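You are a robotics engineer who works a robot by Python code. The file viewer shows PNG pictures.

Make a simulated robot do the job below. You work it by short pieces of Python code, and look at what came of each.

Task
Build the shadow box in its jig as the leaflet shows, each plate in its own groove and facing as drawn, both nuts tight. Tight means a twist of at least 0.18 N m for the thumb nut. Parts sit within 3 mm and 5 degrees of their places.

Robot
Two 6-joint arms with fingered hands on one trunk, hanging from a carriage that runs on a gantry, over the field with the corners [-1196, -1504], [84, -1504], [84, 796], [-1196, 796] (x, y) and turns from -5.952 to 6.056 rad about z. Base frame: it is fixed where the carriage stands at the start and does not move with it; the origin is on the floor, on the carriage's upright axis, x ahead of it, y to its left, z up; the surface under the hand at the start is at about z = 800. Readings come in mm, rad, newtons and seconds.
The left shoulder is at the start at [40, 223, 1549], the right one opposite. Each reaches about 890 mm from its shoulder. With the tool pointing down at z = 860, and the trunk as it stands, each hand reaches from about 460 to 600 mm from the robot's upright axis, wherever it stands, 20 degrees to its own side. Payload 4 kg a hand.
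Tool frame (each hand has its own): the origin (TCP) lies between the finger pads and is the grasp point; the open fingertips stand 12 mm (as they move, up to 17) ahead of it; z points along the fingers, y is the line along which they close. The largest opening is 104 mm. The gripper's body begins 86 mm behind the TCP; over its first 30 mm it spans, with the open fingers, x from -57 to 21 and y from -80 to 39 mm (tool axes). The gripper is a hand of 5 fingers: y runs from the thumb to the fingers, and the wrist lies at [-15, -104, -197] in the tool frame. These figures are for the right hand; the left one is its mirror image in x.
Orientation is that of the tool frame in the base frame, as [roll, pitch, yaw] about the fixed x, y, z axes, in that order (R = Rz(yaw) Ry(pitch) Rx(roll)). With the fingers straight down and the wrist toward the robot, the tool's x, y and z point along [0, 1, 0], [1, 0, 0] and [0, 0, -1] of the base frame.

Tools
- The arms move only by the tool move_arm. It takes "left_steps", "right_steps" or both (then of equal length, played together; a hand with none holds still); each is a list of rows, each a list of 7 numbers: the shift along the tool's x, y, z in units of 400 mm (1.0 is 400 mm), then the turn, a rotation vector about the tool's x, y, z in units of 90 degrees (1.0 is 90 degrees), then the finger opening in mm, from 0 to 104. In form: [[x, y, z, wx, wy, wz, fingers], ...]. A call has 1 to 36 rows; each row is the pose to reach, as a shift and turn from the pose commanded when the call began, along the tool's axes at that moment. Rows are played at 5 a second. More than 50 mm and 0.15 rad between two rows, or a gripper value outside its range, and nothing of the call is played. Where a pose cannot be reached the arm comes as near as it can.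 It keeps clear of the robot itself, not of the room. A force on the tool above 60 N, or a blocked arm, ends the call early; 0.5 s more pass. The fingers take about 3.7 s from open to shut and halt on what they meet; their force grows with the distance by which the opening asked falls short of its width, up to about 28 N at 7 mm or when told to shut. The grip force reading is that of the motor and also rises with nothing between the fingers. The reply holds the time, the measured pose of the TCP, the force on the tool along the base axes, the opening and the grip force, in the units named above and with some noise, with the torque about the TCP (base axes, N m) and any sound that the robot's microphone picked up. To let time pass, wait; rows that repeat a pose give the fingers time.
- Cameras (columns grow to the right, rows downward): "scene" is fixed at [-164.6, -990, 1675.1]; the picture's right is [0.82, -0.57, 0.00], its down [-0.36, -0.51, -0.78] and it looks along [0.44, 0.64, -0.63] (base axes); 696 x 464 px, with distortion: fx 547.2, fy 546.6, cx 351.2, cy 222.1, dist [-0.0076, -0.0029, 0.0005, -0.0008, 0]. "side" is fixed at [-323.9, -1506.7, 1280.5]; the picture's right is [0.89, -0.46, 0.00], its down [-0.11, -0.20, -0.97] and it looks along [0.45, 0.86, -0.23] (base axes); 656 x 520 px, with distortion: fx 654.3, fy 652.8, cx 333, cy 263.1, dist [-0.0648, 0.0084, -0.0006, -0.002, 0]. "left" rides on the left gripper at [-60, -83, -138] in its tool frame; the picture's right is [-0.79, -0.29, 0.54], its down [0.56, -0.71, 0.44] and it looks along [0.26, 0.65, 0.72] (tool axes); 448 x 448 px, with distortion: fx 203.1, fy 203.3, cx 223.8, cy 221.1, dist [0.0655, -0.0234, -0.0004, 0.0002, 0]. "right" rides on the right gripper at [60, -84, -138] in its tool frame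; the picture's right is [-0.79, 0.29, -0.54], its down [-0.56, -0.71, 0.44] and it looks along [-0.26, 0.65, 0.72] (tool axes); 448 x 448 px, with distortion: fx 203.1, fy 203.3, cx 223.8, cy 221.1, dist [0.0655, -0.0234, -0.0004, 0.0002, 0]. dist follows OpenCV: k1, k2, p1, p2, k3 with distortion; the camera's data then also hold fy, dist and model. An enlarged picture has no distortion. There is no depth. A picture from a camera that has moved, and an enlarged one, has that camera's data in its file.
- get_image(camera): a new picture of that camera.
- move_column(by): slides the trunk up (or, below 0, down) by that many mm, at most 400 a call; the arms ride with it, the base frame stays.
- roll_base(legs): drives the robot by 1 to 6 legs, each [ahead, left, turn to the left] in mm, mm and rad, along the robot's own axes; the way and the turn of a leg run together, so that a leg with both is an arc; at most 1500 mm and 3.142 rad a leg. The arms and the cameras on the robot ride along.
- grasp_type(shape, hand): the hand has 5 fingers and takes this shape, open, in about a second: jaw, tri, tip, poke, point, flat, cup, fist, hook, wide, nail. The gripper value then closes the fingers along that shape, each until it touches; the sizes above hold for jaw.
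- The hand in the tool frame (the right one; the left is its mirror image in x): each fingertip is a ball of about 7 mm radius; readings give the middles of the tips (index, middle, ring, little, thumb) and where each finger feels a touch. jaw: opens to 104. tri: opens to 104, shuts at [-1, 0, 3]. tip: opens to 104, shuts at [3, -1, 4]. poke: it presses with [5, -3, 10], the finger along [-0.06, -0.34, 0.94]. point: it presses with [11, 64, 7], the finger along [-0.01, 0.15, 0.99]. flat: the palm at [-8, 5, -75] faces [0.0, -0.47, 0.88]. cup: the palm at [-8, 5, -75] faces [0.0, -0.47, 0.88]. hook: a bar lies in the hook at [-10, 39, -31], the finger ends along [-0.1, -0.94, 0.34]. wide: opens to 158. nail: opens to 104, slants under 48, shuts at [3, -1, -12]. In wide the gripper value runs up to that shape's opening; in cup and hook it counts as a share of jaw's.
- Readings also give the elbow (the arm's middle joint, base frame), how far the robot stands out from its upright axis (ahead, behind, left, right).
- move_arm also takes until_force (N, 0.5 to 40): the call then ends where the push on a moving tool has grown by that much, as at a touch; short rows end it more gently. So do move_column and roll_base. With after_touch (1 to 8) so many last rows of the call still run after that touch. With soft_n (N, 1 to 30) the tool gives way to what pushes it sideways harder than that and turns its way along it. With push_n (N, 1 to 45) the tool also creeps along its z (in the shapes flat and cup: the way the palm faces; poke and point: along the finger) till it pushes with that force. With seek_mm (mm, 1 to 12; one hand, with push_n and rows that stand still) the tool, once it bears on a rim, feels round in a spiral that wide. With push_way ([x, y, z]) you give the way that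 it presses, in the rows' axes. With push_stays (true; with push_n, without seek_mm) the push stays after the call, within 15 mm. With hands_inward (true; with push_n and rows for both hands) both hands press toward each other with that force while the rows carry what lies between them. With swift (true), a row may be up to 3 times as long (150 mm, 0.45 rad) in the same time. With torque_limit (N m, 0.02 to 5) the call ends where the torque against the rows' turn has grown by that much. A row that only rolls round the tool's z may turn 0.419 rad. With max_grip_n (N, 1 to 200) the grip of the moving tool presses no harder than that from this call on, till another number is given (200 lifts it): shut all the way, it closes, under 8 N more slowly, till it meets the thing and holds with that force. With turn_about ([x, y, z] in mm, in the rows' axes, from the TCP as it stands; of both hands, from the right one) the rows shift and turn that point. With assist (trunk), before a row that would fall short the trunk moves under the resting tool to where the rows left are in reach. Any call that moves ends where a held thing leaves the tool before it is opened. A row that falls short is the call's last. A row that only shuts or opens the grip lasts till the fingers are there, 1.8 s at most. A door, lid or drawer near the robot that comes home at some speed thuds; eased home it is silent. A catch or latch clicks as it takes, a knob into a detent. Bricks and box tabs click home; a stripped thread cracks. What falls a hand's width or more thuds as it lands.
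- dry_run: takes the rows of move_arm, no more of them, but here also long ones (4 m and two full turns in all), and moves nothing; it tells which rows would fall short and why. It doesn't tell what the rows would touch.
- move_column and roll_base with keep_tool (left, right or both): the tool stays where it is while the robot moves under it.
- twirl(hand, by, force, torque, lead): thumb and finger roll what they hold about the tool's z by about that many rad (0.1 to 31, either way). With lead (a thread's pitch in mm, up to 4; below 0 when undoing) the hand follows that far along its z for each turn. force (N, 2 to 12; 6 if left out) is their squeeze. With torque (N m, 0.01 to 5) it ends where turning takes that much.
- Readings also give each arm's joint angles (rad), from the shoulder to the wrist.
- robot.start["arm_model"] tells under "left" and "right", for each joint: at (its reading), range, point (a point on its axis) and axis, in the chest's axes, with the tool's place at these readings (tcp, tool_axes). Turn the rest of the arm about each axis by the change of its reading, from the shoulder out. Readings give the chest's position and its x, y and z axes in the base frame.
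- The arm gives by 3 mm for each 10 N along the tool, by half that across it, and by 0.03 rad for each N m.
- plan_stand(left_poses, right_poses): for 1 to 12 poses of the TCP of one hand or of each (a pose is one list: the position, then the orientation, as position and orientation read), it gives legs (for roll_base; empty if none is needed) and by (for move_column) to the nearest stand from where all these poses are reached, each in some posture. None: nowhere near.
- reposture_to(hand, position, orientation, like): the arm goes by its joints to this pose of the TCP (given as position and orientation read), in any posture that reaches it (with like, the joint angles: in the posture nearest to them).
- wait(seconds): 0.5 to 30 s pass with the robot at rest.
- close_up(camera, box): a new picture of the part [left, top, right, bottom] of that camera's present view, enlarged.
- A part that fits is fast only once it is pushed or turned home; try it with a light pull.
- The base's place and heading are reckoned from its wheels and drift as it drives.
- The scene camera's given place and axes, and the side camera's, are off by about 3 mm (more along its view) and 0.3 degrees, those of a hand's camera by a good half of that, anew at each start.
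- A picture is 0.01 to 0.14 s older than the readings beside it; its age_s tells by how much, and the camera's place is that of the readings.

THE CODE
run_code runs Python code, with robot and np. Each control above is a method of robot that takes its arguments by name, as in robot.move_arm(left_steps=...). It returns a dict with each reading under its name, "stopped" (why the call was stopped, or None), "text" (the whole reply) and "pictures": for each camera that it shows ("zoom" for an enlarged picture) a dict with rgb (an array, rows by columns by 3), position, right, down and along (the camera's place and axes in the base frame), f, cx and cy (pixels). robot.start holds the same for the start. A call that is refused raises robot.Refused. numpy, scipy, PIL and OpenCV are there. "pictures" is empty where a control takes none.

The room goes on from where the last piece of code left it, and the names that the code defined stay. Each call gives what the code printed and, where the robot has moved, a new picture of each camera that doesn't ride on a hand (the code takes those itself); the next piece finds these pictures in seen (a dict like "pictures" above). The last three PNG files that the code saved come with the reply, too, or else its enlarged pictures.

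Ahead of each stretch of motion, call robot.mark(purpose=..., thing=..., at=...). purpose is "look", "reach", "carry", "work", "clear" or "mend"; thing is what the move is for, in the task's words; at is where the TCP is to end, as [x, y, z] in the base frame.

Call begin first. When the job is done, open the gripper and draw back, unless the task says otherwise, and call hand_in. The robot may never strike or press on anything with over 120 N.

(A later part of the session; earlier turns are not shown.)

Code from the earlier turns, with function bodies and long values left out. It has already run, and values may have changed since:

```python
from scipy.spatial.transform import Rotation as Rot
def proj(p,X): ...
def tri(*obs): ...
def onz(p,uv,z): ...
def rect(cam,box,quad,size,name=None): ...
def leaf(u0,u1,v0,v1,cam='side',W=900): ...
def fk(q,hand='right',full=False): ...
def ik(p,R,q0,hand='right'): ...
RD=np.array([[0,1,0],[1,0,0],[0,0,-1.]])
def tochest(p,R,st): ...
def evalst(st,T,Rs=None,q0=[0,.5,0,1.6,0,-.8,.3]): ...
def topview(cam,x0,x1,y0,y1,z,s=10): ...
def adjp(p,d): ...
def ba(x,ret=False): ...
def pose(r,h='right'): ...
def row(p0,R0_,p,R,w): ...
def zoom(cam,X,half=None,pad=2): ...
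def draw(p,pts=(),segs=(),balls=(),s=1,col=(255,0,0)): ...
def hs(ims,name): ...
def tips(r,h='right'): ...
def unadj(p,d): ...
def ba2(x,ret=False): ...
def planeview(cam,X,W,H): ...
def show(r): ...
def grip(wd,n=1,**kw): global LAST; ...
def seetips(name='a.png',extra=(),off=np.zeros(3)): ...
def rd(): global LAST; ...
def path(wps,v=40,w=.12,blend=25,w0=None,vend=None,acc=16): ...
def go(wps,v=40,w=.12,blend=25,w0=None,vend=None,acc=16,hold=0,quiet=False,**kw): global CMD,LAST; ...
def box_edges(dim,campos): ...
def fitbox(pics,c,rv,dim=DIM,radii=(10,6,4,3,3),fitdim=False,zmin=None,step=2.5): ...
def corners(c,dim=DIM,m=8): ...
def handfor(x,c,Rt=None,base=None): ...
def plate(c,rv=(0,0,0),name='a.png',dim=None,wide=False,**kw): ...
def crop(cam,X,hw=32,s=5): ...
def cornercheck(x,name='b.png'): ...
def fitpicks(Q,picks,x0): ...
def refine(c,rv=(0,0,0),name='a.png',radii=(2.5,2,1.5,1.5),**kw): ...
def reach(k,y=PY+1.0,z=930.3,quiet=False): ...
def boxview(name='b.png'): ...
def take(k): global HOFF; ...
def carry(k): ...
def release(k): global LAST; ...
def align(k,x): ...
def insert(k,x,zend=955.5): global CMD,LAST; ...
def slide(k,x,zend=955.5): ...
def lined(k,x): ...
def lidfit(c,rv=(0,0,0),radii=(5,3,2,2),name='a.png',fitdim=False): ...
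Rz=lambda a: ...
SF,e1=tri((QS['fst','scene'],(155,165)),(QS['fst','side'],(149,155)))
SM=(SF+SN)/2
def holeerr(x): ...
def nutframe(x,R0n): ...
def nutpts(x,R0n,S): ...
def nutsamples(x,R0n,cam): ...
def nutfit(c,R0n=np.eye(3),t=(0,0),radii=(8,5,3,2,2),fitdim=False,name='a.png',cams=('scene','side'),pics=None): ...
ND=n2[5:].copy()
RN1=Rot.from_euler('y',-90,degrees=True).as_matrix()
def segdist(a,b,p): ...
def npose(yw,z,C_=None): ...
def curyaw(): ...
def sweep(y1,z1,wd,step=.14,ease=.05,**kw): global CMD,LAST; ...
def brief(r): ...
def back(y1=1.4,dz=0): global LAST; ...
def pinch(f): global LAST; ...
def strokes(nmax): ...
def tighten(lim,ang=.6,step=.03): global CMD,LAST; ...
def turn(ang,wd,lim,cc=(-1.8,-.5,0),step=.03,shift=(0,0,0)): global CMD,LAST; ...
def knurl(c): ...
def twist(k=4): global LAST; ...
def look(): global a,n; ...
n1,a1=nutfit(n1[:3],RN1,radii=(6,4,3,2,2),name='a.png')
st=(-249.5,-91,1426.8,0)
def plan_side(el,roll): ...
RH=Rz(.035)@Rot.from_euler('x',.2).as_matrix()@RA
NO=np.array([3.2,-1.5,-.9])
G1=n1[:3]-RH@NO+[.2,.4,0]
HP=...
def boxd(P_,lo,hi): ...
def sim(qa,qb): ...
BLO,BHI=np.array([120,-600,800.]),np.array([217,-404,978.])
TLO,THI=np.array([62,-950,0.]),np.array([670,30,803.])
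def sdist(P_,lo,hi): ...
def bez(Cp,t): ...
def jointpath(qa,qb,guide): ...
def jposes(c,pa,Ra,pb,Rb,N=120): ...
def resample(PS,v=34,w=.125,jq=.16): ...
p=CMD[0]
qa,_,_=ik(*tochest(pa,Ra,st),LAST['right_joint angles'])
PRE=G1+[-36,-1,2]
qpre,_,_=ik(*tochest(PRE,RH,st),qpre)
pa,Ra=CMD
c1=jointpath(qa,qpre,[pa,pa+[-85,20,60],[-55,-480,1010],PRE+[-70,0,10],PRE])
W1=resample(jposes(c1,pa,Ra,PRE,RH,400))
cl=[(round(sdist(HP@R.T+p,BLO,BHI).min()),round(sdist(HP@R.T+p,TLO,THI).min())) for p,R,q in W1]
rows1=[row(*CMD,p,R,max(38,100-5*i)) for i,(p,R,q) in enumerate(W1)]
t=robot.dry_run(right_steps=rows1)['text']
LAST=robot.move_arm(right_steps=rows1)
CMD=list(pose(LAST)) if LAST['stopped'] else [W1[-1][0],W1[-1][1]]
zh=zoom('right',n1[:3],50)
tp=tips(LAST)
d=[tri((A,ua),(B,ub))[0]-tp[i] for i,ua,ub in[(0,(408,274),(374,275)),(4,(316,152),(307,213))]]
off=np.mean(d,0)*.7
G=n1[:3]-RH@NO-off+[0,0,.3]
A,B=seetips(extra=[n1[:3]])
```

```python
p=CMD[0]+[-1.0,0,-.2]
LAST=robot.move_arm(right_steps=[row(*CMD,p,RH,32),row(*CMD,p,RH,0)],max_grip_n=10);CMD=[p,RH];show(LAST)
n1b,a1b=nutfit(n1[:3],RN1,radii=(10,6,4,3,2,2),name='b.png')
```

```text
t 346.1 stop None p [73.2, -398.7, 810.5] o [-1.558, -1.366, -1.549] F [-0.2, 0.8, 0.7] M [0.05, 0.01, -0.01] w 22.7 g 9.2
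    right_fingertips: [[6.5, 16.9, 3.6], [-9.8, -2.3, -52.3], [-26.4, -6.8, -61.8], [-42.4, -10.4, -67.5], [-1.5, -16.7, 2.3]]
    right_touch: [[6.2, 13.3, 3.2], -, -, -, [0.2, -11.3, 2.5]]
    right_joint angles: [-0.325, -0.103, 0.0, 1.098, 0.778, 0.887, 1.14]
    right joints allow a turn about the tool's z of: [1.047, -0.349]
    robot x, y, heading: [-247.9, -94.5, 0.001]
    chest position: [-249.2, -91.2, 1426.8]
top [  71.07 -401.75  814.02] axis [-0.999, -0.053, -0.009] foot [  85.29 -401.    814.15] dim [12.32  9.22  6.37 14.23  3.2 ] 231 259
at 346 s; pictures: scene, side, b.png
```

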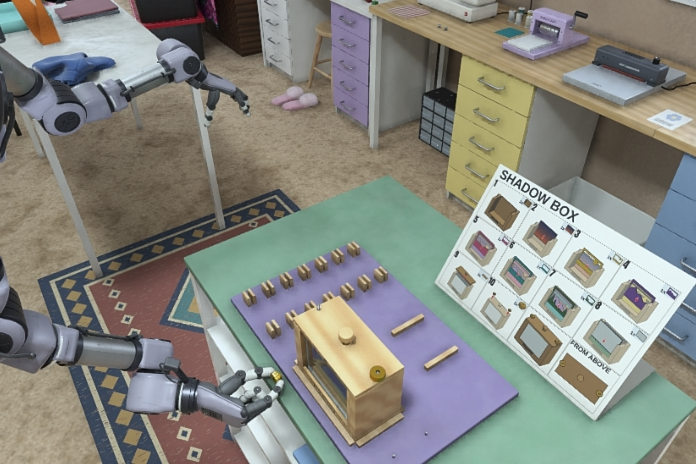

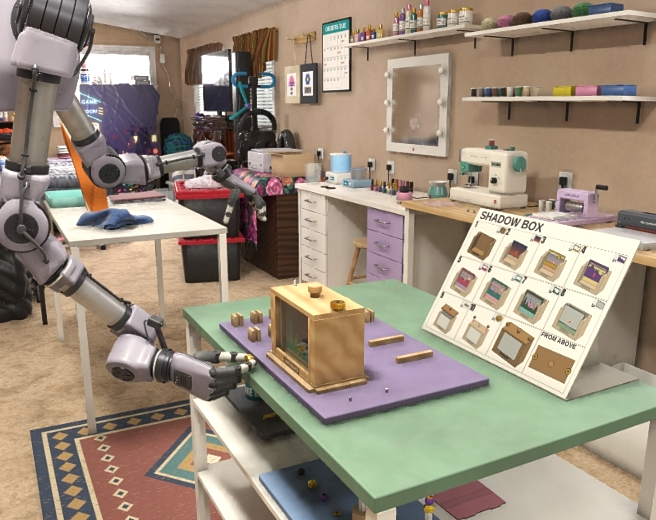

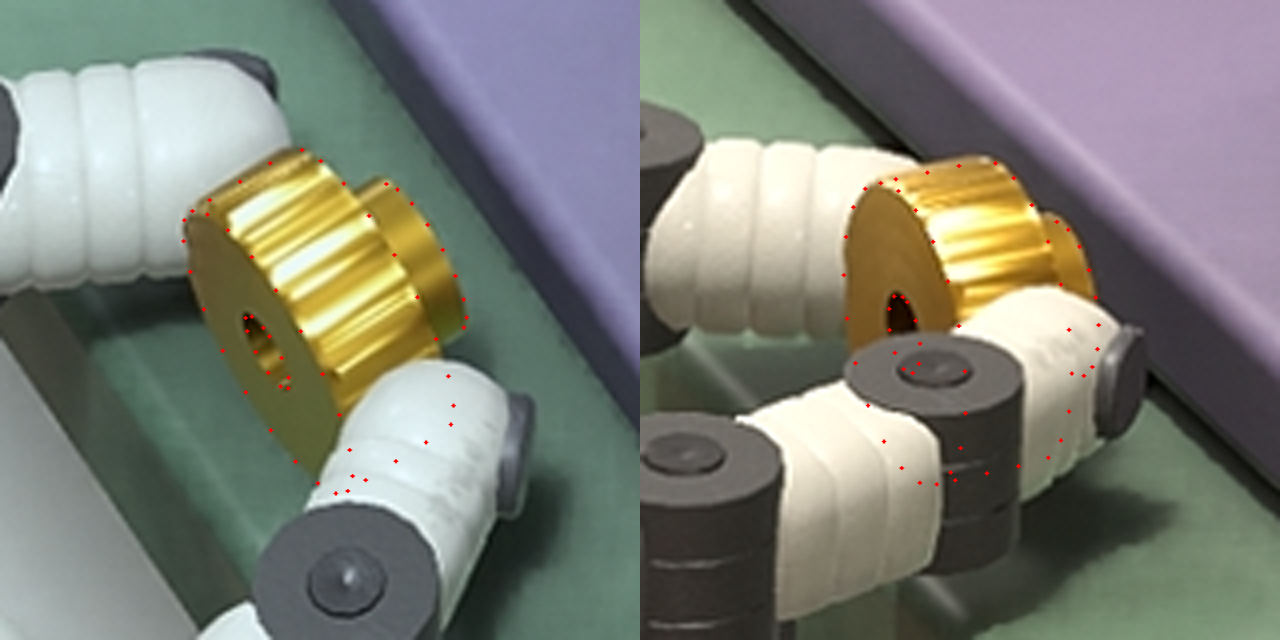

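```python
QF=[crop(cam,SF) for cam in('scene','side')];hs([draw(q,pts=[SF]) for q in QF],'c.png')
NOFF=CMD[1].T@(n1b[:3]-.5*(CMD[0]+pose(LAST)[0]));print(NOFF)
RS=Rz(-.15)@RD
pt=np.r_[SF[:2],990]-RS@NOFF
pa,Ra=CMD;qa,_,_=ik(*tochest(pa,Ra,st),LAST['right_joint angles'])
qb,e,m=ik(*tochest(pt,RS,st),[-.17,.2,0,2.1,0,-1.3,.2])
c2=jointpath(qa,qb,[pa,pa+[-10,0,70],[10,-415,1030],pt+[-40,0,70],pt])
W2=resample(jposes(c2,pa,Ra,pt,RS,400),v=30)
HP2=HP.copy();HP2[0]=[3,0,15];HP2[1]=[10,28,10];HP2[2]=[0,-28,10];HP2[3]=[-58,30,-35]
HP2=np.vstack([HP2,[-18,25,-18]])
for p,R,q in W2:
    H=HP2@R.T+p;print(p.round(),q,round(sdist(H,BLO,BHI-[0,0,11]).min()),round(sdist(H,TLO,THI).min()))
rows2=[row(*CMD,p,R,0) for p,R,q in W2]
print(len(rows2),robot.dry_run(right_steps=rows2)['text'])
```

```text
[ 4.07  1.49 -1.09]
[  71. -401.  812.] [-0.34 -0.1   0.    1.11  0.76  0.87  1.13] 34 8
[  71. -401.  816.] [-0.36 -0.08  0.    1.15  0.71  0.83  1.1 ] 34 7
[  71. -402.  822.] [-0.4  -0.06  0.    1.2   0.66  0.78  1.06] 33 6
[  71. -402.  829.] [-0.44 -0.03  0.    1.26  0.6   0.72  1.02] 31 12
[  69. -403.  836.] [-0.48  0.    0.    1.32  0.54  0.66  0.98] 30 22
[  68. -403.  843.] [-0.51  0.03  0.    1.38  0.48  0.61  0.94] 30 24
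[  66. -403.  850.] [-0.55  0.06  0.    1.44  0.43  0.55  0.9 ] 30 26
[  64. -403.  858.] [-0.58  0.09  0.    1.5   0.37  0.49  0.86] 30 35
[  62. -403.  865.] [-0.61  0.13  0.    1.56  0.32  0.43  0.82] 31 47
[  60. -403.  873.] [-0.64  0.16  0.    1.62  0.27  0.37  0.78] 32 56
[  58. -404.  882.] [-0.67  0.19  0.    1.68  0.22  0.31  0.74] 34 64
[  56. -404.  891.] [-0.7   0.23  0.    1.74  0.17  0.25  0.7 ] 35 72
[  55. -404.  902.] [-0.73  0.26  0.    1.81  0.12  0.18  0.66] 36 82
[  54. -405.  913.] [-0.76  0.3   0.    1.87  0.08  0.12  0.62] 37 93
[  54. -405.  927.] [-0.78  0.34  0.    1.95  0.03  0.04  0.57] 37 106
[  56. -406.  942.] [-0.8   0.37  0.    2.02 -0.01 -0.05  0.53] 36 120
[  60. -407.  960.] [-0.81  0.41  0.    2.11 -0.05 -0.15  0.48] 34 138
[  68. -408.  984.] [-0.81  0.44  0.    2.21 -0.07 -0.3   0.41] 33 161
[  80. -411. 1005.] [-0.77  0.44  0.    2.28 -0.07 -0.46  0.36] 41 182
[  95. -415. 1017.] [-0.69  0.41  0.    2.33 -0.05 -0.62  0.32] 41 195
[ 113. -418. 1021.] [-0.59  0.37  0.    2.33 -0.01 -0.78  0.3 ] 39 199
[ 132. -418. 1017.] [-0.47  0.31  0.    2.31  0.02 -0.94  0.28] 35 197
[ 149. -417. 1008.] [-0.35  0.26  0.    2.25  0.04 -1.1   0.27] 26 190
[ 159. -416.  998.] [-0.26  0.22  0.    2.2   0.05 -1.22  0.26] 16 180
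[ 164. -416.  992.] [-0.2   0.21  0.    2.16  0.05 -1.29  0.26] 10 174
[ 166. -417.  989.] [-0.18  0.2   0.    2.14  0.05 -1.33  0.25] 7 171
26 every row is in reach
right fingertips at the last pose, as now bent (base frame): [[184.0, -412.0, 985.0], [161.0, -426.0, 1042.0], [156.0, -442.0, 1050.0], [150.0, -457.0, 1055.0], [149.0, -415.0, 986.0]]
at 346 s; pictures: scene, side, c.png
```

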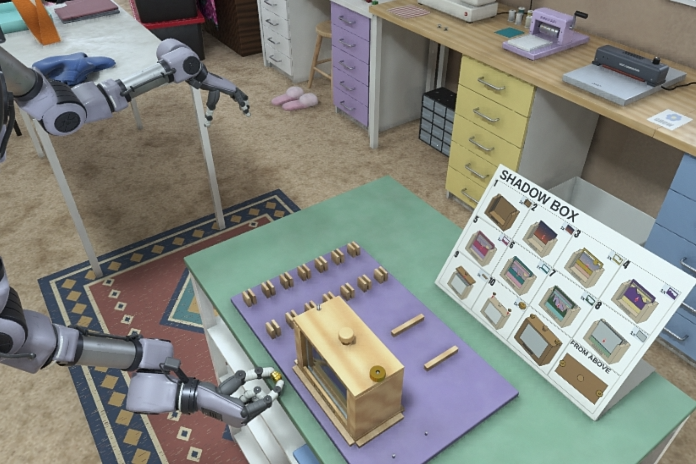

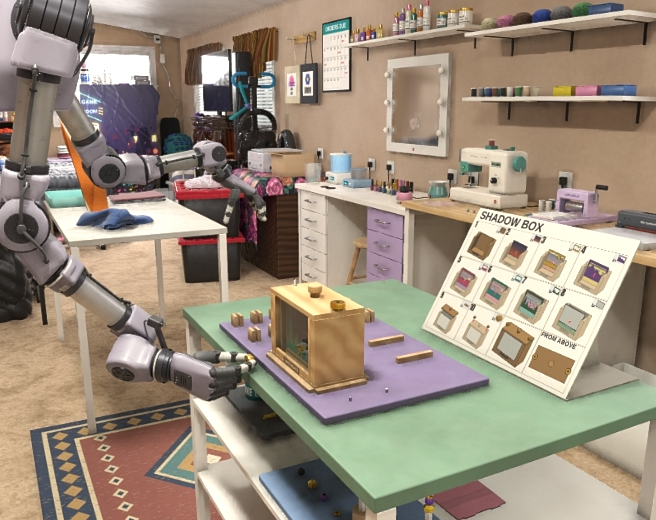

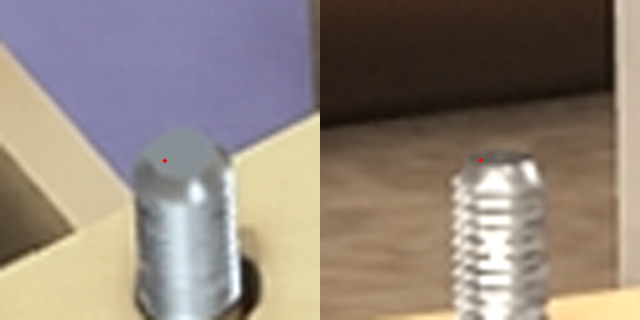

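```python
SF,e=tri((QF[0],(185,154)),(QF[1],(499-320,157)));print(SF,e)
NOFF=np.array([3.6,.3,-1.1]);pt=np.r_[SF[:2],989]-RS@NOFF
p1=pa+[-2,0,11];q1,_,_=ik(*tochest(p1,Ra,st),qa);qb,e,m=ik(*tochest(pt,RS,st),qb)
c2=jointpath(q1,qb,[p1,p1+[-10,0,70],[10,-415,1030],pt+[-40,0,70],pt])
W2=resample(jposes(c2,p1,Ra,pt,RS,500),v=30)
print([(round(sdist(HP2@R.T+p,BLO,BHI-[0,0,11]).min()),round(sdist(HP2@R.T+p,TLO,THI).min())) for p,R,q in W2])
rows2=[row(*CMD,pa+[0,0,4],Ra,0),row(*CMD,pa+[-1.5,0,9],Ra,0)]+[row(*CMD,p,R,0) for p,R,q in W2]
t=robot.dry_run(right_steps=rows2)['text'];assert t.startswith('every'),t
robot.mark(purpose='carry',thing='thumb nut',at=[float(pt[0]),float(pt[1]),971])
LAST=robot.move_arm(right_steps=rows2);show(LAST)
CMD=list(pose(LAST)) if LAST['stopped'] else [W2[-1][0],W2[-1][1]]
print(pose(LAST)[0]-CMD[0])
n,a=nutfit(pose(LAST)[0]+RS@NOFF,radii=(10,6,4,3,2,2),name='b.png')
```

```text
[ 168.88 -413.35  966.31] [0.03, 0.03]
[(36, 10), (36, 10), (35, 14), (33, 22), (32, 27), (31, 27), (31, 32), (32, 40), (32, 52), (33, 61), (34, 67), (36, 75), (37, 83), (38, 92), (39, 102), (39, 114), (37, 128), (34, 145), (36, 168), (42, 186), (40, 196), (39, 199), (33, 196), (24, 188), (15, 179), (9, 173), (6, 170)]
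t 352.4 stop None p [168.1, -417.6, 989.2] o [3.138, -0.003, 1.426] F [0.0, -0.1, 0.6] M [-0.02, 0.03, -0.01] w 21.4 g 10.3
    right_fingertips: [[6.5, 16.9, 3.6], [-10.9, -1.7, -58.4], [-27.2, -3.7, -66.2], [-43.0, -7.4, -70.4], [-0.4, -15.9, 1.8]]
    right_touch: [[5.7, 12.5, 3.6], -, -, -, [0.9, -11.8, 2.9]]
    right_joint angles: [-0.176, 0.211, 0.0, 2.135, 0.059, -1.314, 0.262]
    right joints allow a turn about the tool's z of: [1.745, -1.92]
    robot x, y, heading: [-247.9, -94.5, 0.001]
    chest position: [-249.3, -91.3, 1426.8]
[ 0.06 -0.74  1.3 ]
top [ 169.73 -415.61  990.16] axis [0.013, -0.008, 1.0] foot [ 169.55 -415.5   975.93] dim [12.32  9.22  6.37 14.23  3.2 ] 220 262
at 352 s; pictures: scene, side, b.png
```

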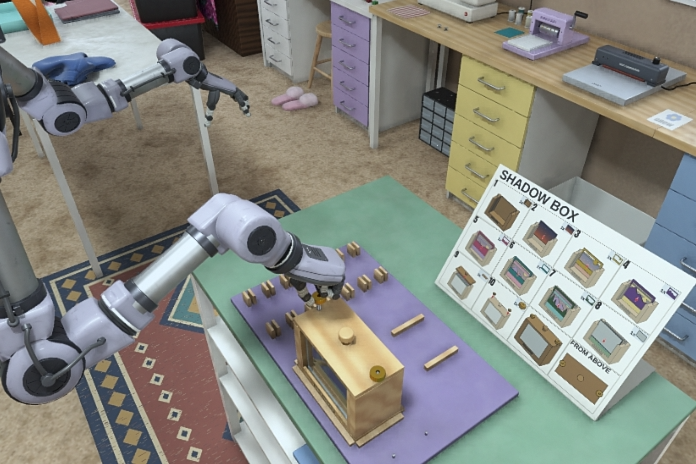

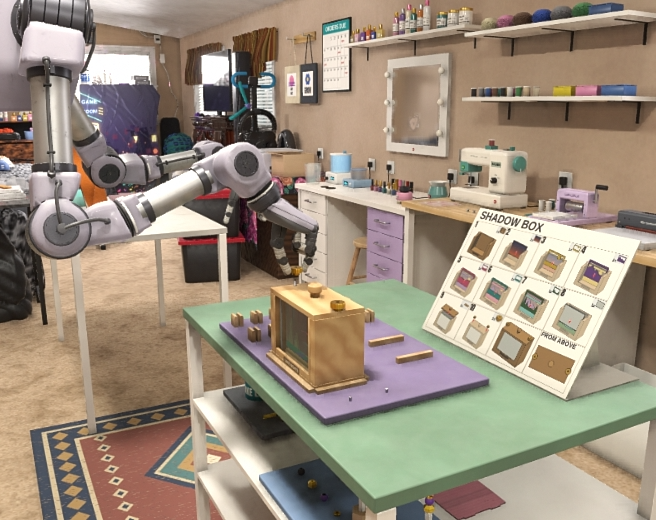

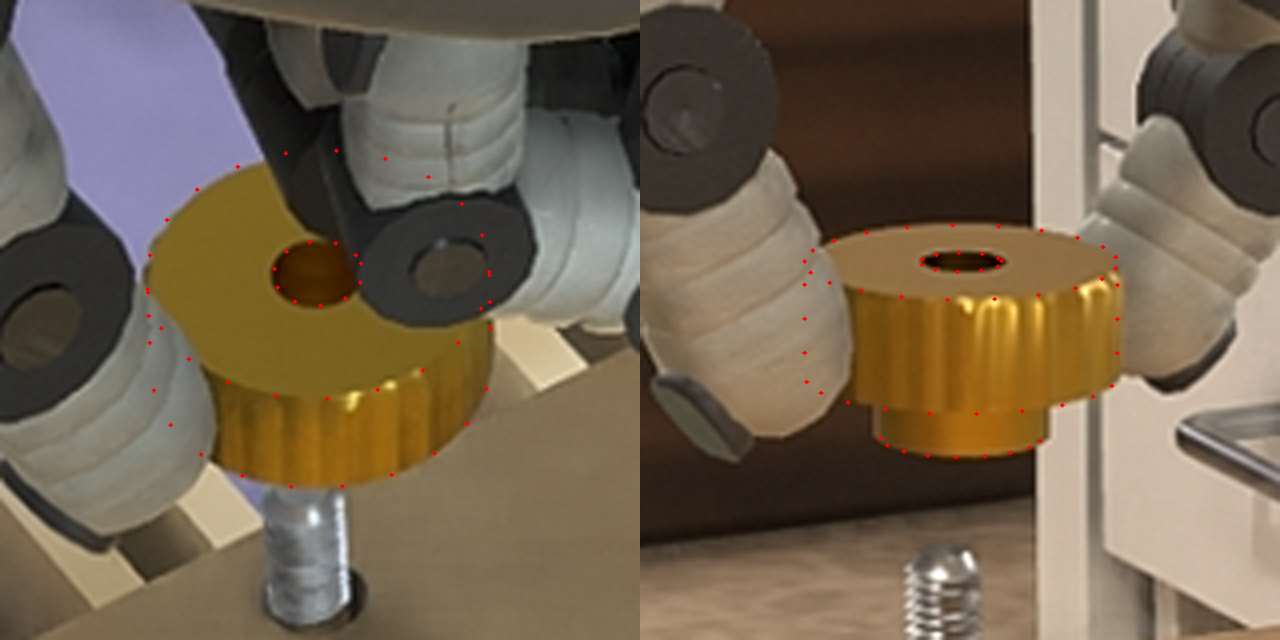

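```python
foot=n[:3]-a*ND[3]
p=CMD[0]+np.r_[.85*(SF-foot)[:2],-6]
go([(p,RS,0)],v=4,acc=4,vend=2)
n,a=nutfit(np.r_[SF[:2],n[2]-6.5],radii=(6,4,3,2,2),name='a.png')
foot=n[:3]-a*ND[3];e=(SF-foot)[:2];print(e)
if np.linalg.norm(e)<1.6:
    p=CMD[0]+np.r_[.7*e,-1.5]
    go([(p,RS,0),(np.r_[p[:2],967],RS,0)],v=1.5,acc=1.5,vend=1.0,blend=.5,until_force=2.5)
    n,a=nutfit(np.r_[SF[:2],pose(LAST)[0][2]+1.3],radii=(8,5,3,2,2),name='b.png')
```

```text
t 353.2 stop None p [168.7, -415.0, 980.7] o [3.136, -0.003, 1.426] F [0.2, 0.4, -1.5] M [0.01, -0.01, -0.02] w 21.4 g 9.9
    right_fingertips: [[6.5, 16.9, 3.6], [-10.9, -1.7, -58.4], [-27.2, -3.7, -66.2], [-43.0, -7.4, -70.4], [-0.4, -15.9, 1.8]]
    right_touch: [[6.3, 13.3, 4.0], -, -, -, [1.9, -11.5, 4.0]]
    right_joint angles: [-0.182, 0.197, 0.0, 2.119, 0.049, -1.293, 0.251]
    right joints allow a turn about the tool's z of: [1.745, -1.92]
    robot x, y, heading: [-247.9, -94.5, 0.001]
    chest position: [-249.2, -91.2, 1426.8]
    err [ 1.24  0.03 -1.2 ]
top [ 169.23 -413.67  983.81] axis [0.015, -0.009, 1.0] foot [ 169.02 -413.54  969.58] dim [12.32  9.22  6.37 14.23  3.2 ] 238 263
[-0.15  0.2 ]
t 356.0 stop stopped in row 11 (right hand): the force on the tool changed by as much as was asked; the commanded pose now lies on the row's line, as far along as the tool got p [168.5, -414.8, 969.8] o [3.136, -0.003, 1.426] F [-0.5, 0.5, 1.2] M [0.01, 0.02, 0.01] w 21.5 g 10.0
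    right_fingertips: [[6.5, 16.9, 3.6], [-10.9, -1.7, -58.4], [-27.2, -3.7, -66.2], [-43.0, -7.4, -70.4], [-0.4, -15.9, 1.8]]
    right_touch: [[6.1, 13.5, 2.9], -, -, -, [0.4, -11.3, 2.7]]
    right_joint angles: [-0.19, 0.187, 0.0, 2.087, 0.04, -1.255, 0.246]
    right joints allow a turn about the tool's z of: [1.745, -1.92]
    robot x, y, heading: [-247.9, -94.5, 0.001]
    chest position: [-249.2, -91.3, 1426.8]
    stopped in row 11 (right hand): the force on the tool changed by as much as was asked; the commanded pose now lies on the row's line, as far along as the tool got
    err [1.14 0.09 2.8 ]
top [ 168.84 -413.13  972.14] axis [0.007, 0.01, 1.0] foot [ 168.73 -413.27  957.91] dim [12.32  9.22  6.37 14.23  3.2 ] 237 260
at 356 s; pictures: scene, side, a.png, b.png
```

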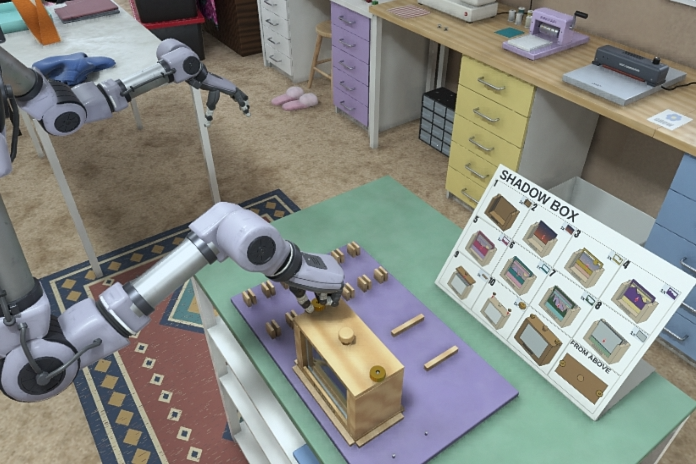

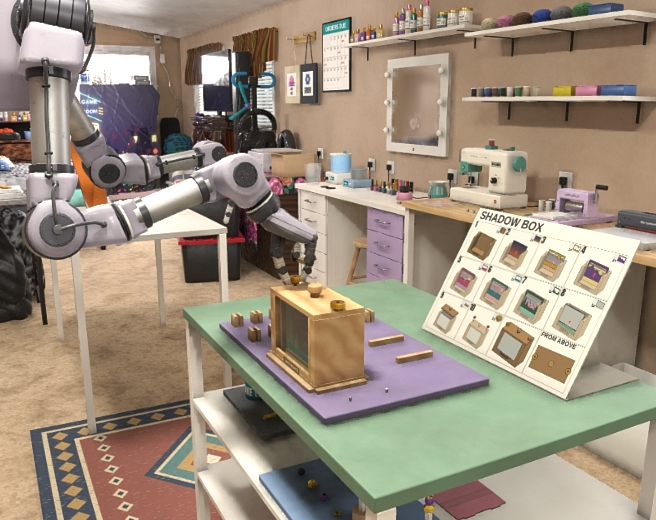

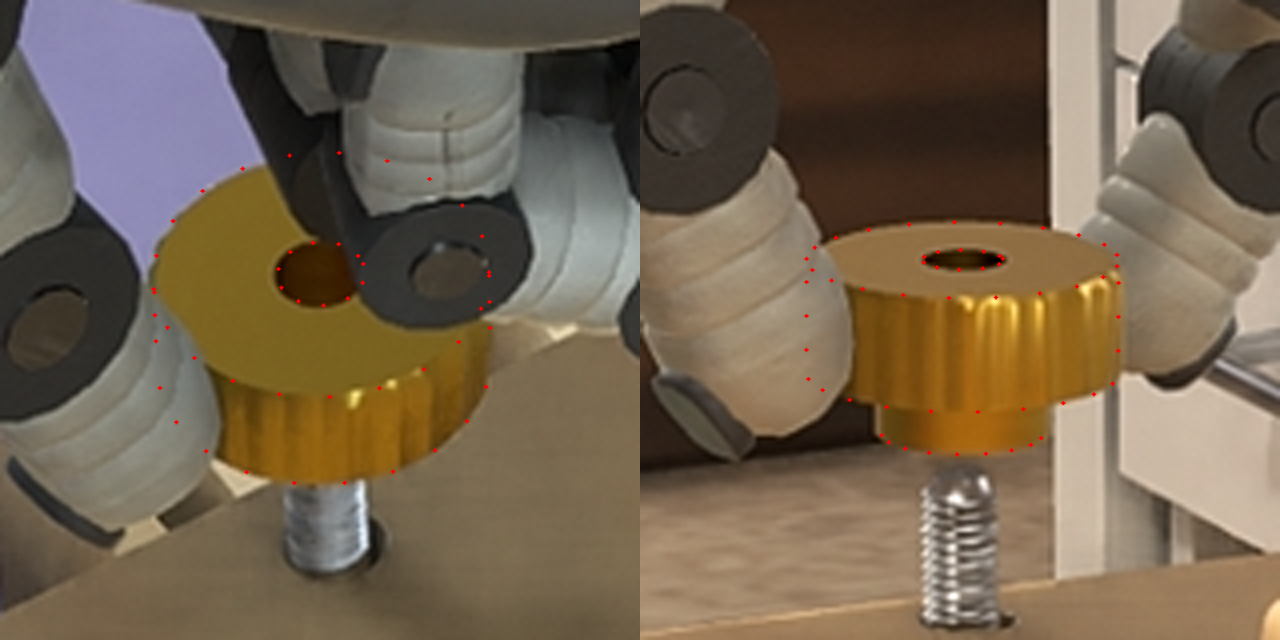

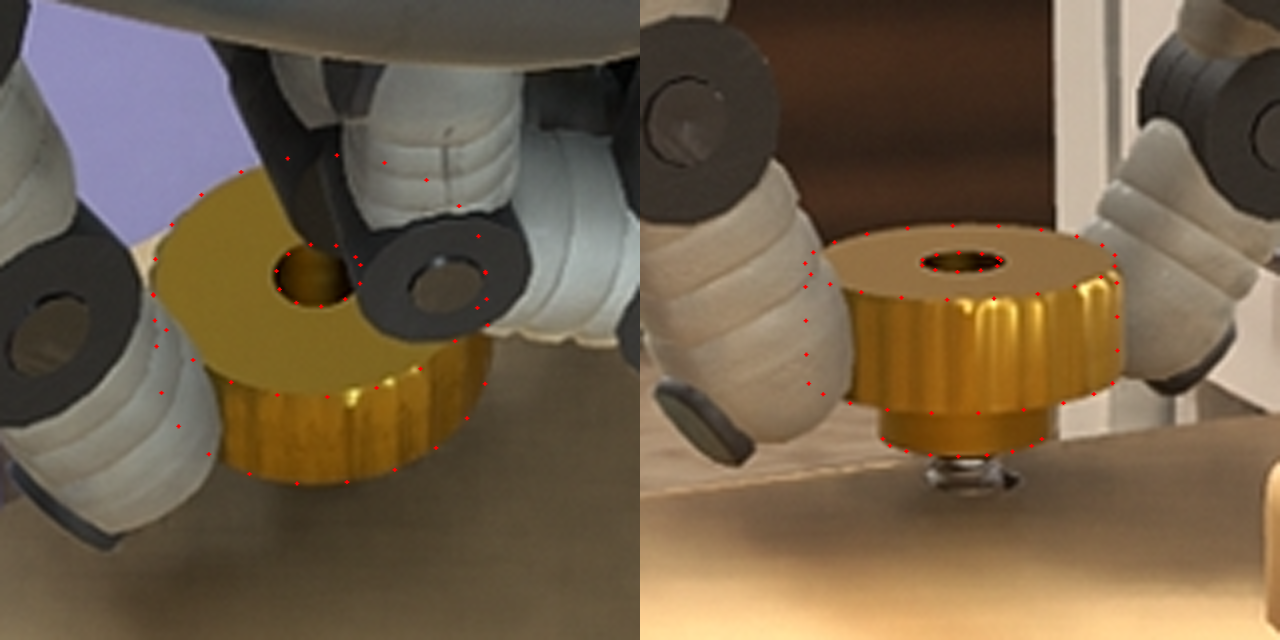

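```python
robot.mark(purpose='work',thing='thumb nut',at=[169,-413,966])
TC=np.array([2.2,.1,0]);C=(CMD[0]+CMD[1]@TC)[:2];print(C)
sweep(-1.5,CMD[0][2]-.3,0,step=.12,torque_limit=.12);brief(LAST)
n,a=nutfit(np.r_[SF[:2],972],radii=(6,4,3,2,2),name='a.png')
assert not LAST['stopped'] and LAST['right_width']>15
LAST=robot.move_arm(right_steps=[[0,0,0,0,0,0,38]])
p=CMD[0];go([([p[0],p[1],995],CMD[1],48)],w0=38,v=14,vend=7,acc=9,quiet=True)
LAST=robot.grasp_type(shape='tri',hand='right')
n,a=nutfit(np.r_[SF[:2],972],radii=(6,4,3,2,2),name='b.png')
C=n[:2].copy()+[0,-.1];TC=np.array([-1.4,-.9,0])
go([(*npose(.7,992),40),(*npose(1.4,971),36)],w0=100,v=20,w=.145,blend=10,vend=5,acc=7)
A,B=seetips('c.png',extra=[n[:3]])
```

```text
[ 168.92 -412.64]
t 359.0 None [167.7, -412.6, 969.1] yaw -1.5 F [1.5, 2.2, 0.0] M [0.03, -0.02, 0.08] w 21.5 g 9.4 [[7.0, 16.9, 3.0], [-10.9, -1.7, -58.4], [-0.4, -15.9, 1.8]] []
top [ 168.91 -413.9   972.09] axis [0.002, 0.013, 1.0] foot [ 168.89 -414.07  957.86] dim [12.32  9.22  6.37 14.23  3.2 ] 205 242
top [ 168.77 -413.4   972.01] axis [-0.001, 0.015, 1.0] foot [ 168.79 -413.61  957.78] dim [12.32  9.22  6.37 14.23  3.2 ] 293 317
t 367.7 stop None p [165.8, -411.9, 971.3] o [-3.141, -0.004, 2.97] F [-0.8, 0.7, 0.0] M [0.0, -0.01, 0.02] w 37.8 g 0.0
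    right_fingertips: [[7.4, 25.6, 3.7], [-10.1, 26.1, 4.4], [-26.4, -8.3, -56.0], [-41.8, -9.7, -61.9], [0.7, -26.6, 3.4]]
    right_joint angles: [0.08, 0.55, 0.0, 1.824, 1.185, -1.63, -1.148]
    right joints allow a turn about the tool's z of: [3.316, -0.524]
    robot x, y, heading: [-247.9, -94.5, 0.001]
    chest position: [-249.2, -91.1, 1426.8]
    err [-1.75  0.47  0.3 ]
at 368 s; pictures: scene, side, a.png, b.png, c.png
```

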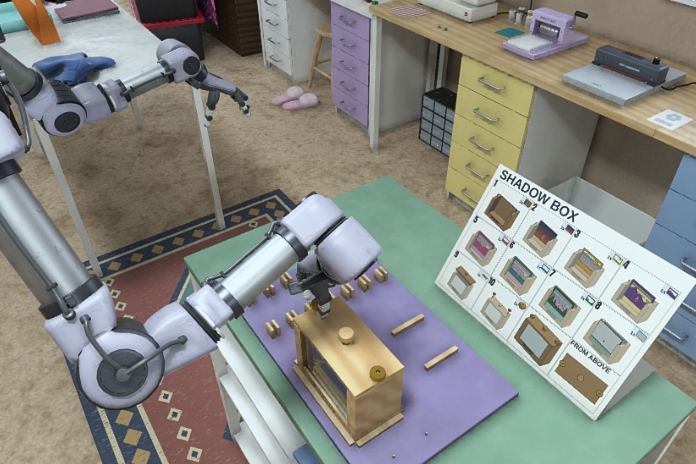

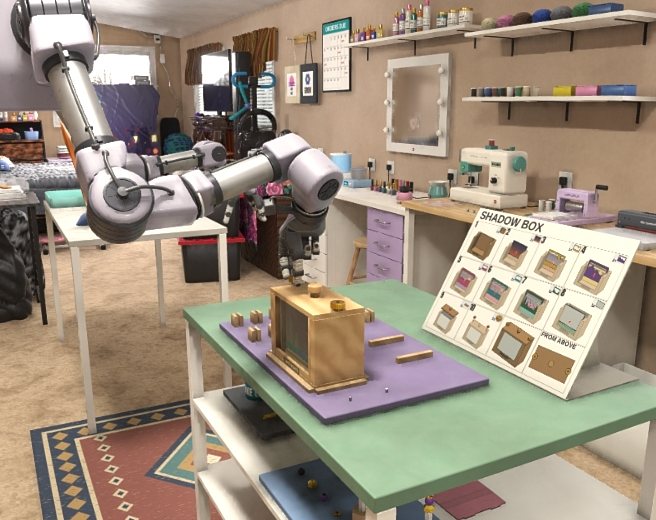

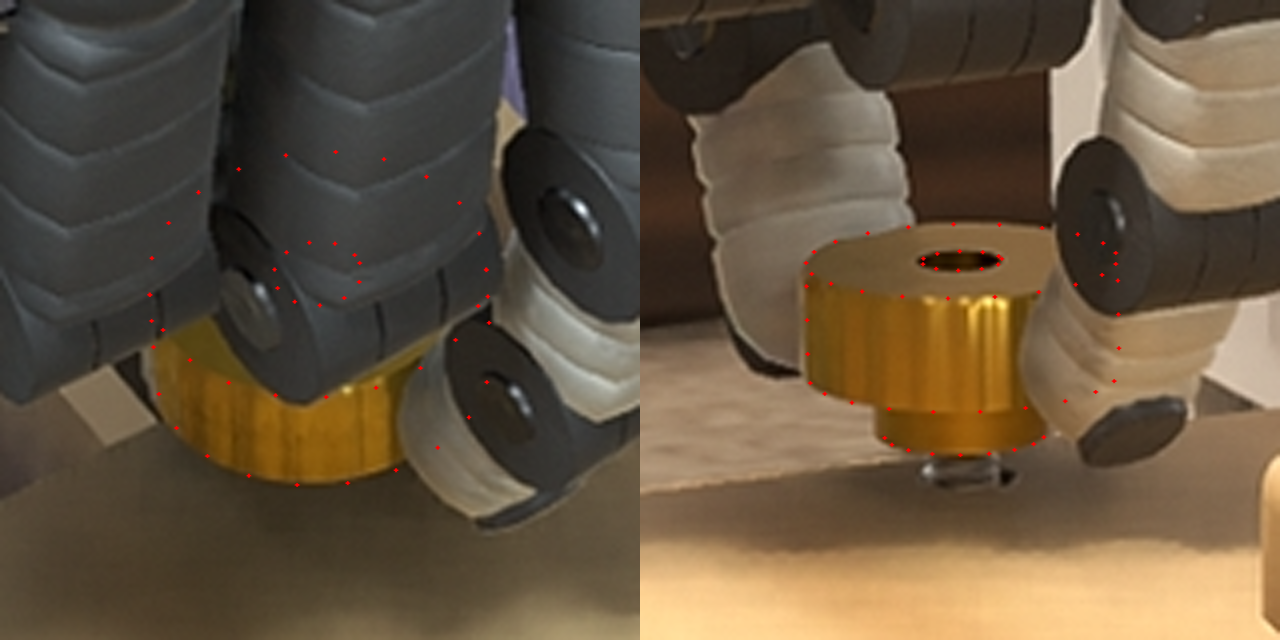

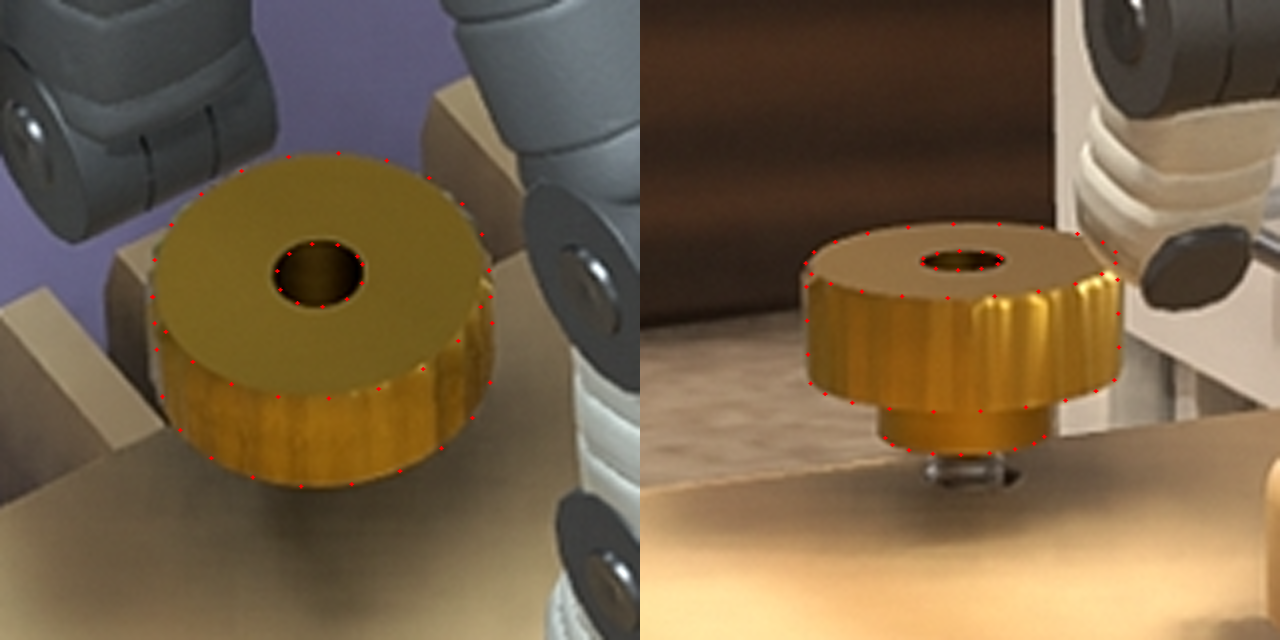

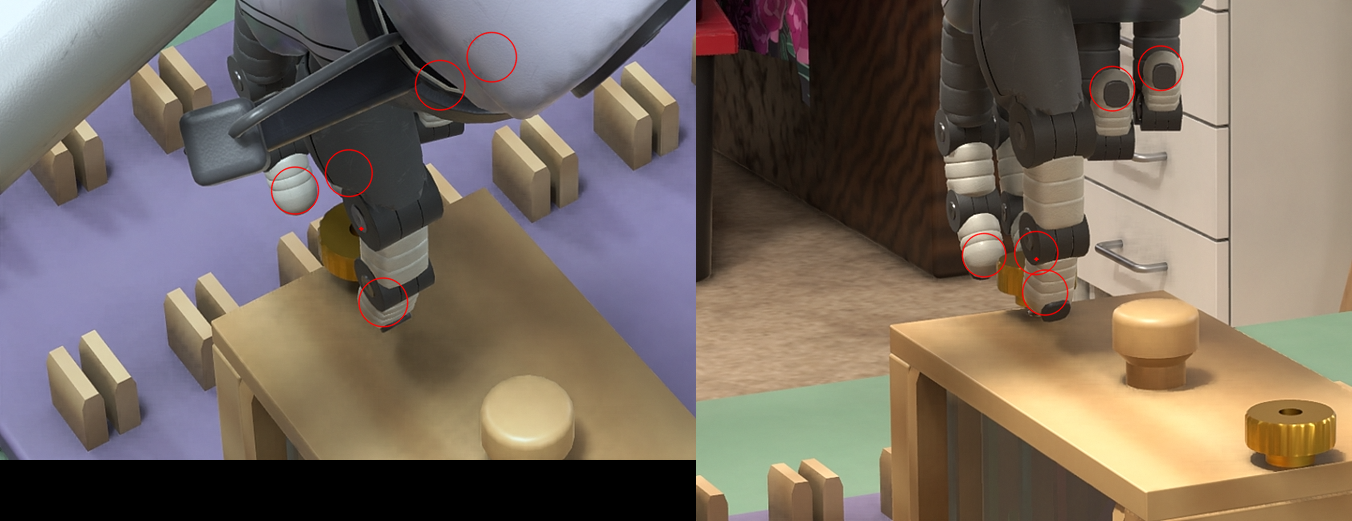

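```python
CMD[0]=CMD[0]+[-1.1,.3,.1]
def pinch(f,wd=13):
    global LAST,CMD
    p,R=npose(curyaw(),CMD[0][2])
    LAST=robot.move_arm(right_steps=[row(*CMD,p,R,30),row(*CMD,p,R,wd)],max_grip_n=f);CMD=[p,R];brief(LAST)
    assert all(LAST['right_touch'][i] is not None for i in(0,1,4)) and LAST['right_width']>12
def stroke(y1=-1.5):
    sweep(y1,CMD[0][2]-(curyaw()-y1)/6.283,13,torque_limit=.11);brief(LAST)
    return not(LAST['stopped'] or np.linalg.norm(LAST['right_force'])>5 or LAST['right_grip_force']<4)
def rewind(y1=1.4):
    back(y1);assert not LAST['stopped'],LAST['stopped']
    CMD[0]=CMD[0]+.3*(pose(LAST)[0]-CMD[0])
CMD[0][2]+=0
pinch(10);ok=stroke()
for i in range(2):
    if not ok:break
    rewind();pinch(10);ok=stroke()
x=lidfit([SM[0],SM[1],945.3],radii=(8,4,3,2,2))
n,a=nutfit([C[0],C[1],970.7],radii=(6,4,3,2,2),name='b.png')
```

```text
t 369.1 None [168.4, -413.1, 969.2] yaw 1.4 F [-0.3, -0.3, 0.5] M [0.02, 0.02, 0.0] w 18.8 g 10.3 [[6.9, 15.8, 4.5], [-9.9, 15.1, 3.3], [0.1, -16.9, 3.7]] []
t 374.0 None [171.0, -412.4, 969.7] yaw -1.5 F [-0.7, 3.0, 0.3] M [-0.02, -0.03, 0.04] w 17.6 g 10.4 [[7.0, 14.5, 3.3], [-10.1, 14.3, 4.0], [0.0, -18.3, 3.6]] []
t 380.5 None [168.1, -413.6, 968.8] yaw 1.39 F [-1.7, -0.6, -0.3] M [-0.02, -0.02, -0.03] w 19.4 g 7.3 [[7.6, 16.2, 3.6], [-10.3, 16.7, 3.8], [0.1, -17.5, 2.7]] []
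t 385.5 None [170.5, -412.1, 969.5] yaw -1.51 F [-1.9, 4.3, -1.0] M [0.02, 0.02, 0.01] w 18.9 g 9.9 [[7.3, 15.1, 4.8], [-9.8, 16.0, 3.1], [-0.8, -18.0, 3.0]] []
t 392.4 None [167.3, -413.3, 968.9] yaw 1.4 F [1.0, -0.7, 0.2] M [0.01, -0.04, 0.0] w 21.1 g 9.6 [[6.7, 16.0, 3.8], [-9.9, 16.1, 2.7], [-0.1, -16.7, 2.5]] []
t 397.5 None [169.7, -413.2, 967.7] yaw -1.51 F [0.8, 4.6, 0.5] M [0.02, -0.02, 0.05] w 17.5 g 9.6 [[6.8, 15.4, 4.4], [-10.2, 15.4, 4.0], [0.1, -18.0, 2.5]] []
[ 168.2  -499.73  945.29] [ 0.14 -0.05 -0.44] [ 95.56 189.48   8.52] (613, 680)
top [ 168.25 -413.41  970.67] axis [0.007, 0.037, 0.999] foot [ 168.16 -413.94  956.44] dim [12.32  9.22  6.37 14.23  3.2 ] 185 222
at 397 s; pictures: scene, side, a.png, b.png
```

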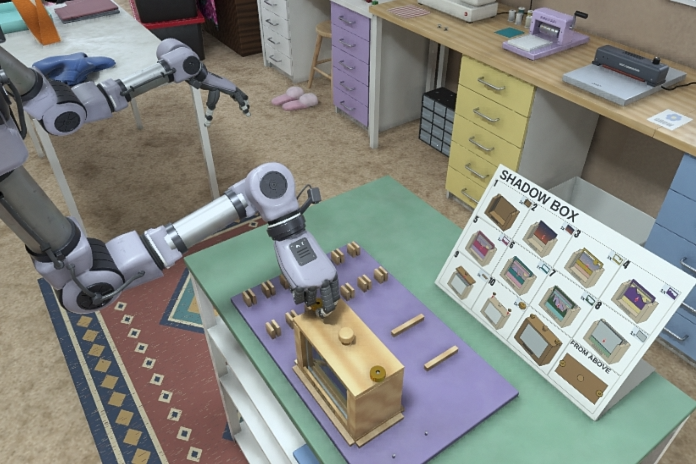

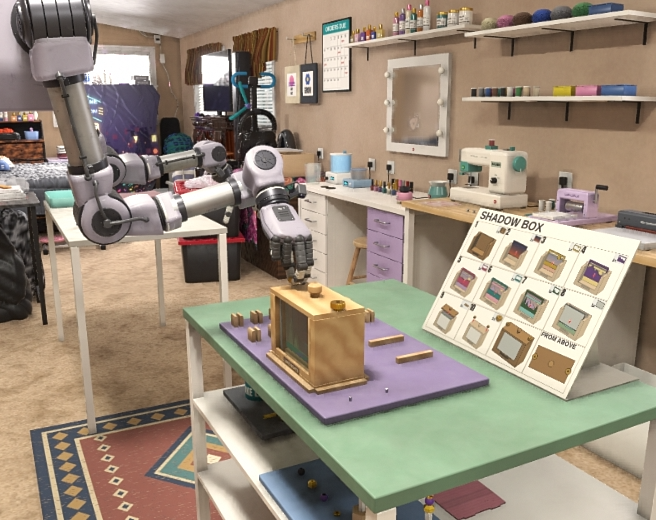

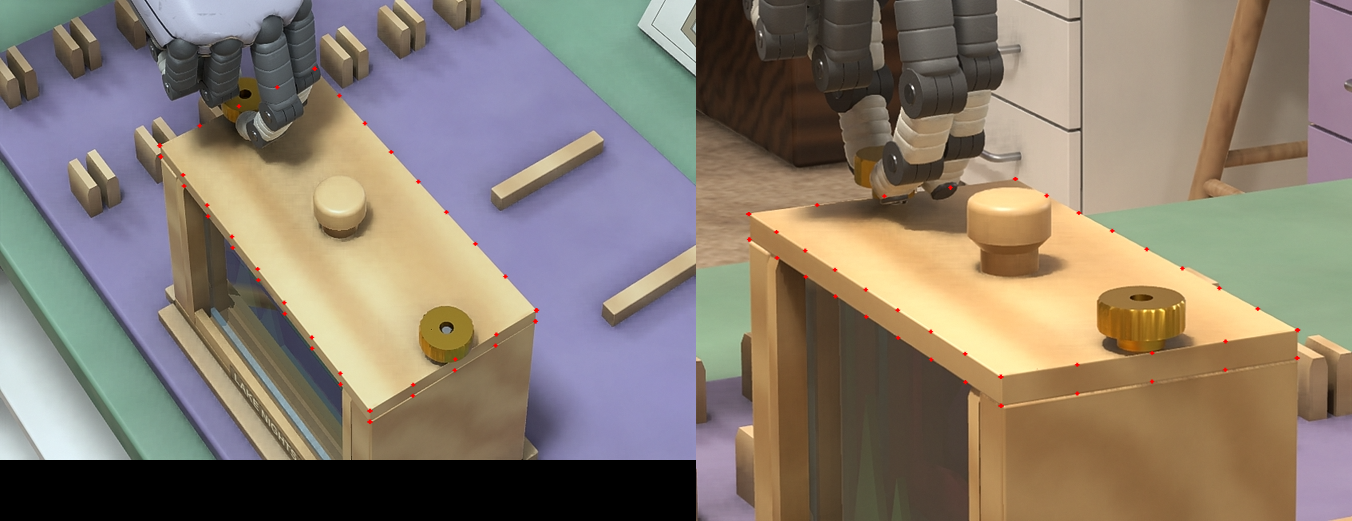

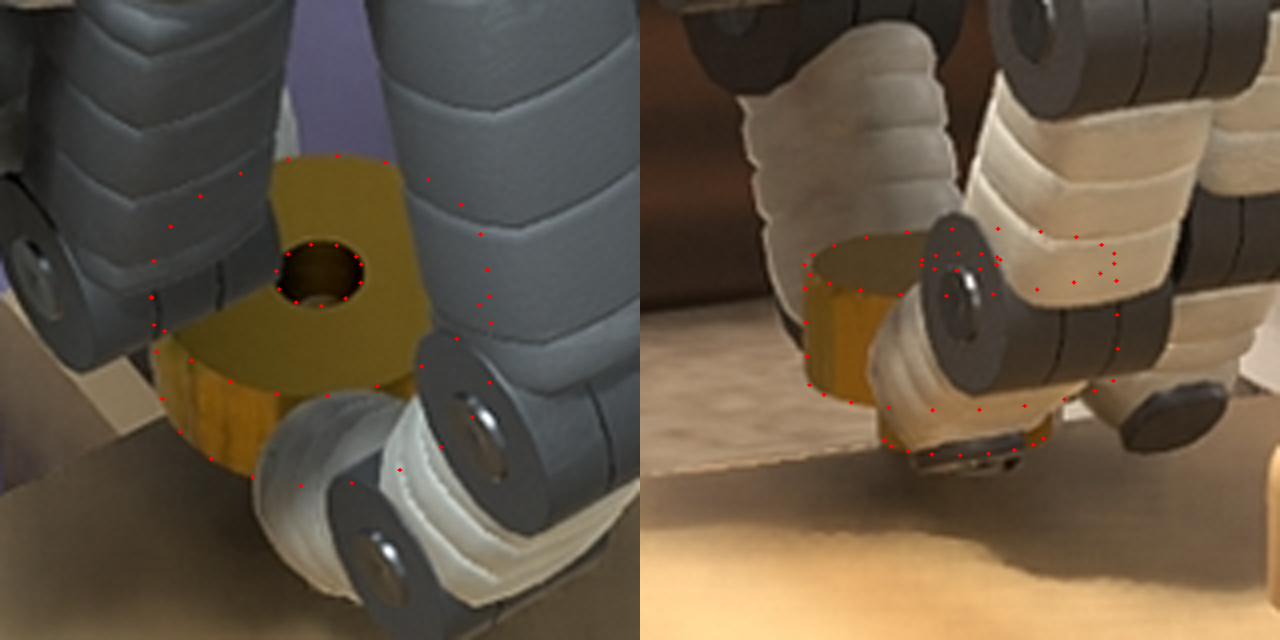

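```python
C=C+[-.2,1.0];TC=np.array([-1.4,-.5,0])
for i in range(4):
    rewind();pinch(10);ok=stroke()
    if not ok:break
x=lidfit([SM[0],SM[1],945.3],radii=(8,4,3,2,2))
n,a=nutfit([C[0],C[1]-.7,969],radii=(6,4,3,2,2),name='b.png')
```

```text
t 404.5 None [166.7, -412.9, 967.5] yaw 1.39 F [0.2, -1.0, 0.2] M [0.01, -0.03, -0.03] w 20.2 g 7.8 [[6.4, 16.0, 4.1], [-10.0, 17.2, 3.2], [-0.2, -18.1, 3.6]] []
t 409.4 None [169.8, -413.3, 967.9] yaw -1.51 F [0.5, 1.5, 0.3] M [-0.01, 0.02, 0.04] w 19.4 g 9.4 [[7.1, 15.2, 3.7], [-9.9, 14.6, 3.1], [-0.2, -18.1, 3.6]] []
t 416.0 None [167.9, -411.8, 967.2] yaw 1.4 F [-0.9, -0.9, 0.1] M [-0.04, 0.03, 0.02] w 19.0 g 8.0 [[7.3, 15.6, 4.1], [-10.1, 15.1, 3.4], [-0.4, -18.3, 3.4]] []
t 421.1 None [170.5, -413.4, 968.8] yaw -1.5 F [0.7, 1.8, 0.1] M [0.03, -0.01, 0.02] w 20.6 g 10.3 [[7.2, 15.1, 3.3], [-10.2, 14.6, 3.2], [-0.4, -17.5, 2.1]] []
t 427.8 None [167.4, -411.8, 967.7] yaw 1.4 F [-0.9, 0.6, 0.0] M [0.0, -0.01, -0.03] w 19.6 g 9.8 [[6.7, 13.4, 3.7], [-10.2, 15.8, 2.7], [-0.3, -19.4, 1.3]] []
t 432.7 None [170.8, -414.5, 967.4] yaw -1.5 F [0.2, -0.7, 1.0] M [0.01, 0.01, 0.0] w 18.6 g 9.7 [[6.7, 13.4, 3.7], [-10.2, 15.8, 2.7], [0.1, -18.1, 3.5]] []
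t 439.2 None [167.2, -412.2, 967.3] yaw 1.39 F [-0.3, -1.0, -0.2] M [0.01, 0.0, -0.01] w 20.8 g 7.2 [[6.9, 14.7, 3.3], [-9.9, 15.8, 2.9], [-0.7, -19.2, 2.7]] []
t 444.1 None [171.0, -412.9, 968.0] yaw -1.5 F [1.3, -0.4, 0.2] M [-0.01, 0.01, 0.02] w 19.9 g 7.2 [[7.0, 15.0, 3.4], [-9.9, 15.8, 2.9], [-0.7, -19.2, 2.7]] []
[ 167.72 -499.81  945.3 ] [ 0.15 -0.05 -0.2 ] [ 95.56 189.48   8.52] (609, 679)
top [ 167.15 -413.89  969.29] axis [-0.027, 0.053, 0.998] foot [ 167.54 -414.64  955.08] dim [12.32  9.22  6.37 14.23  3.2 ] 184 221
at 444 s; pictures: scene, side, a.png, b.png
```

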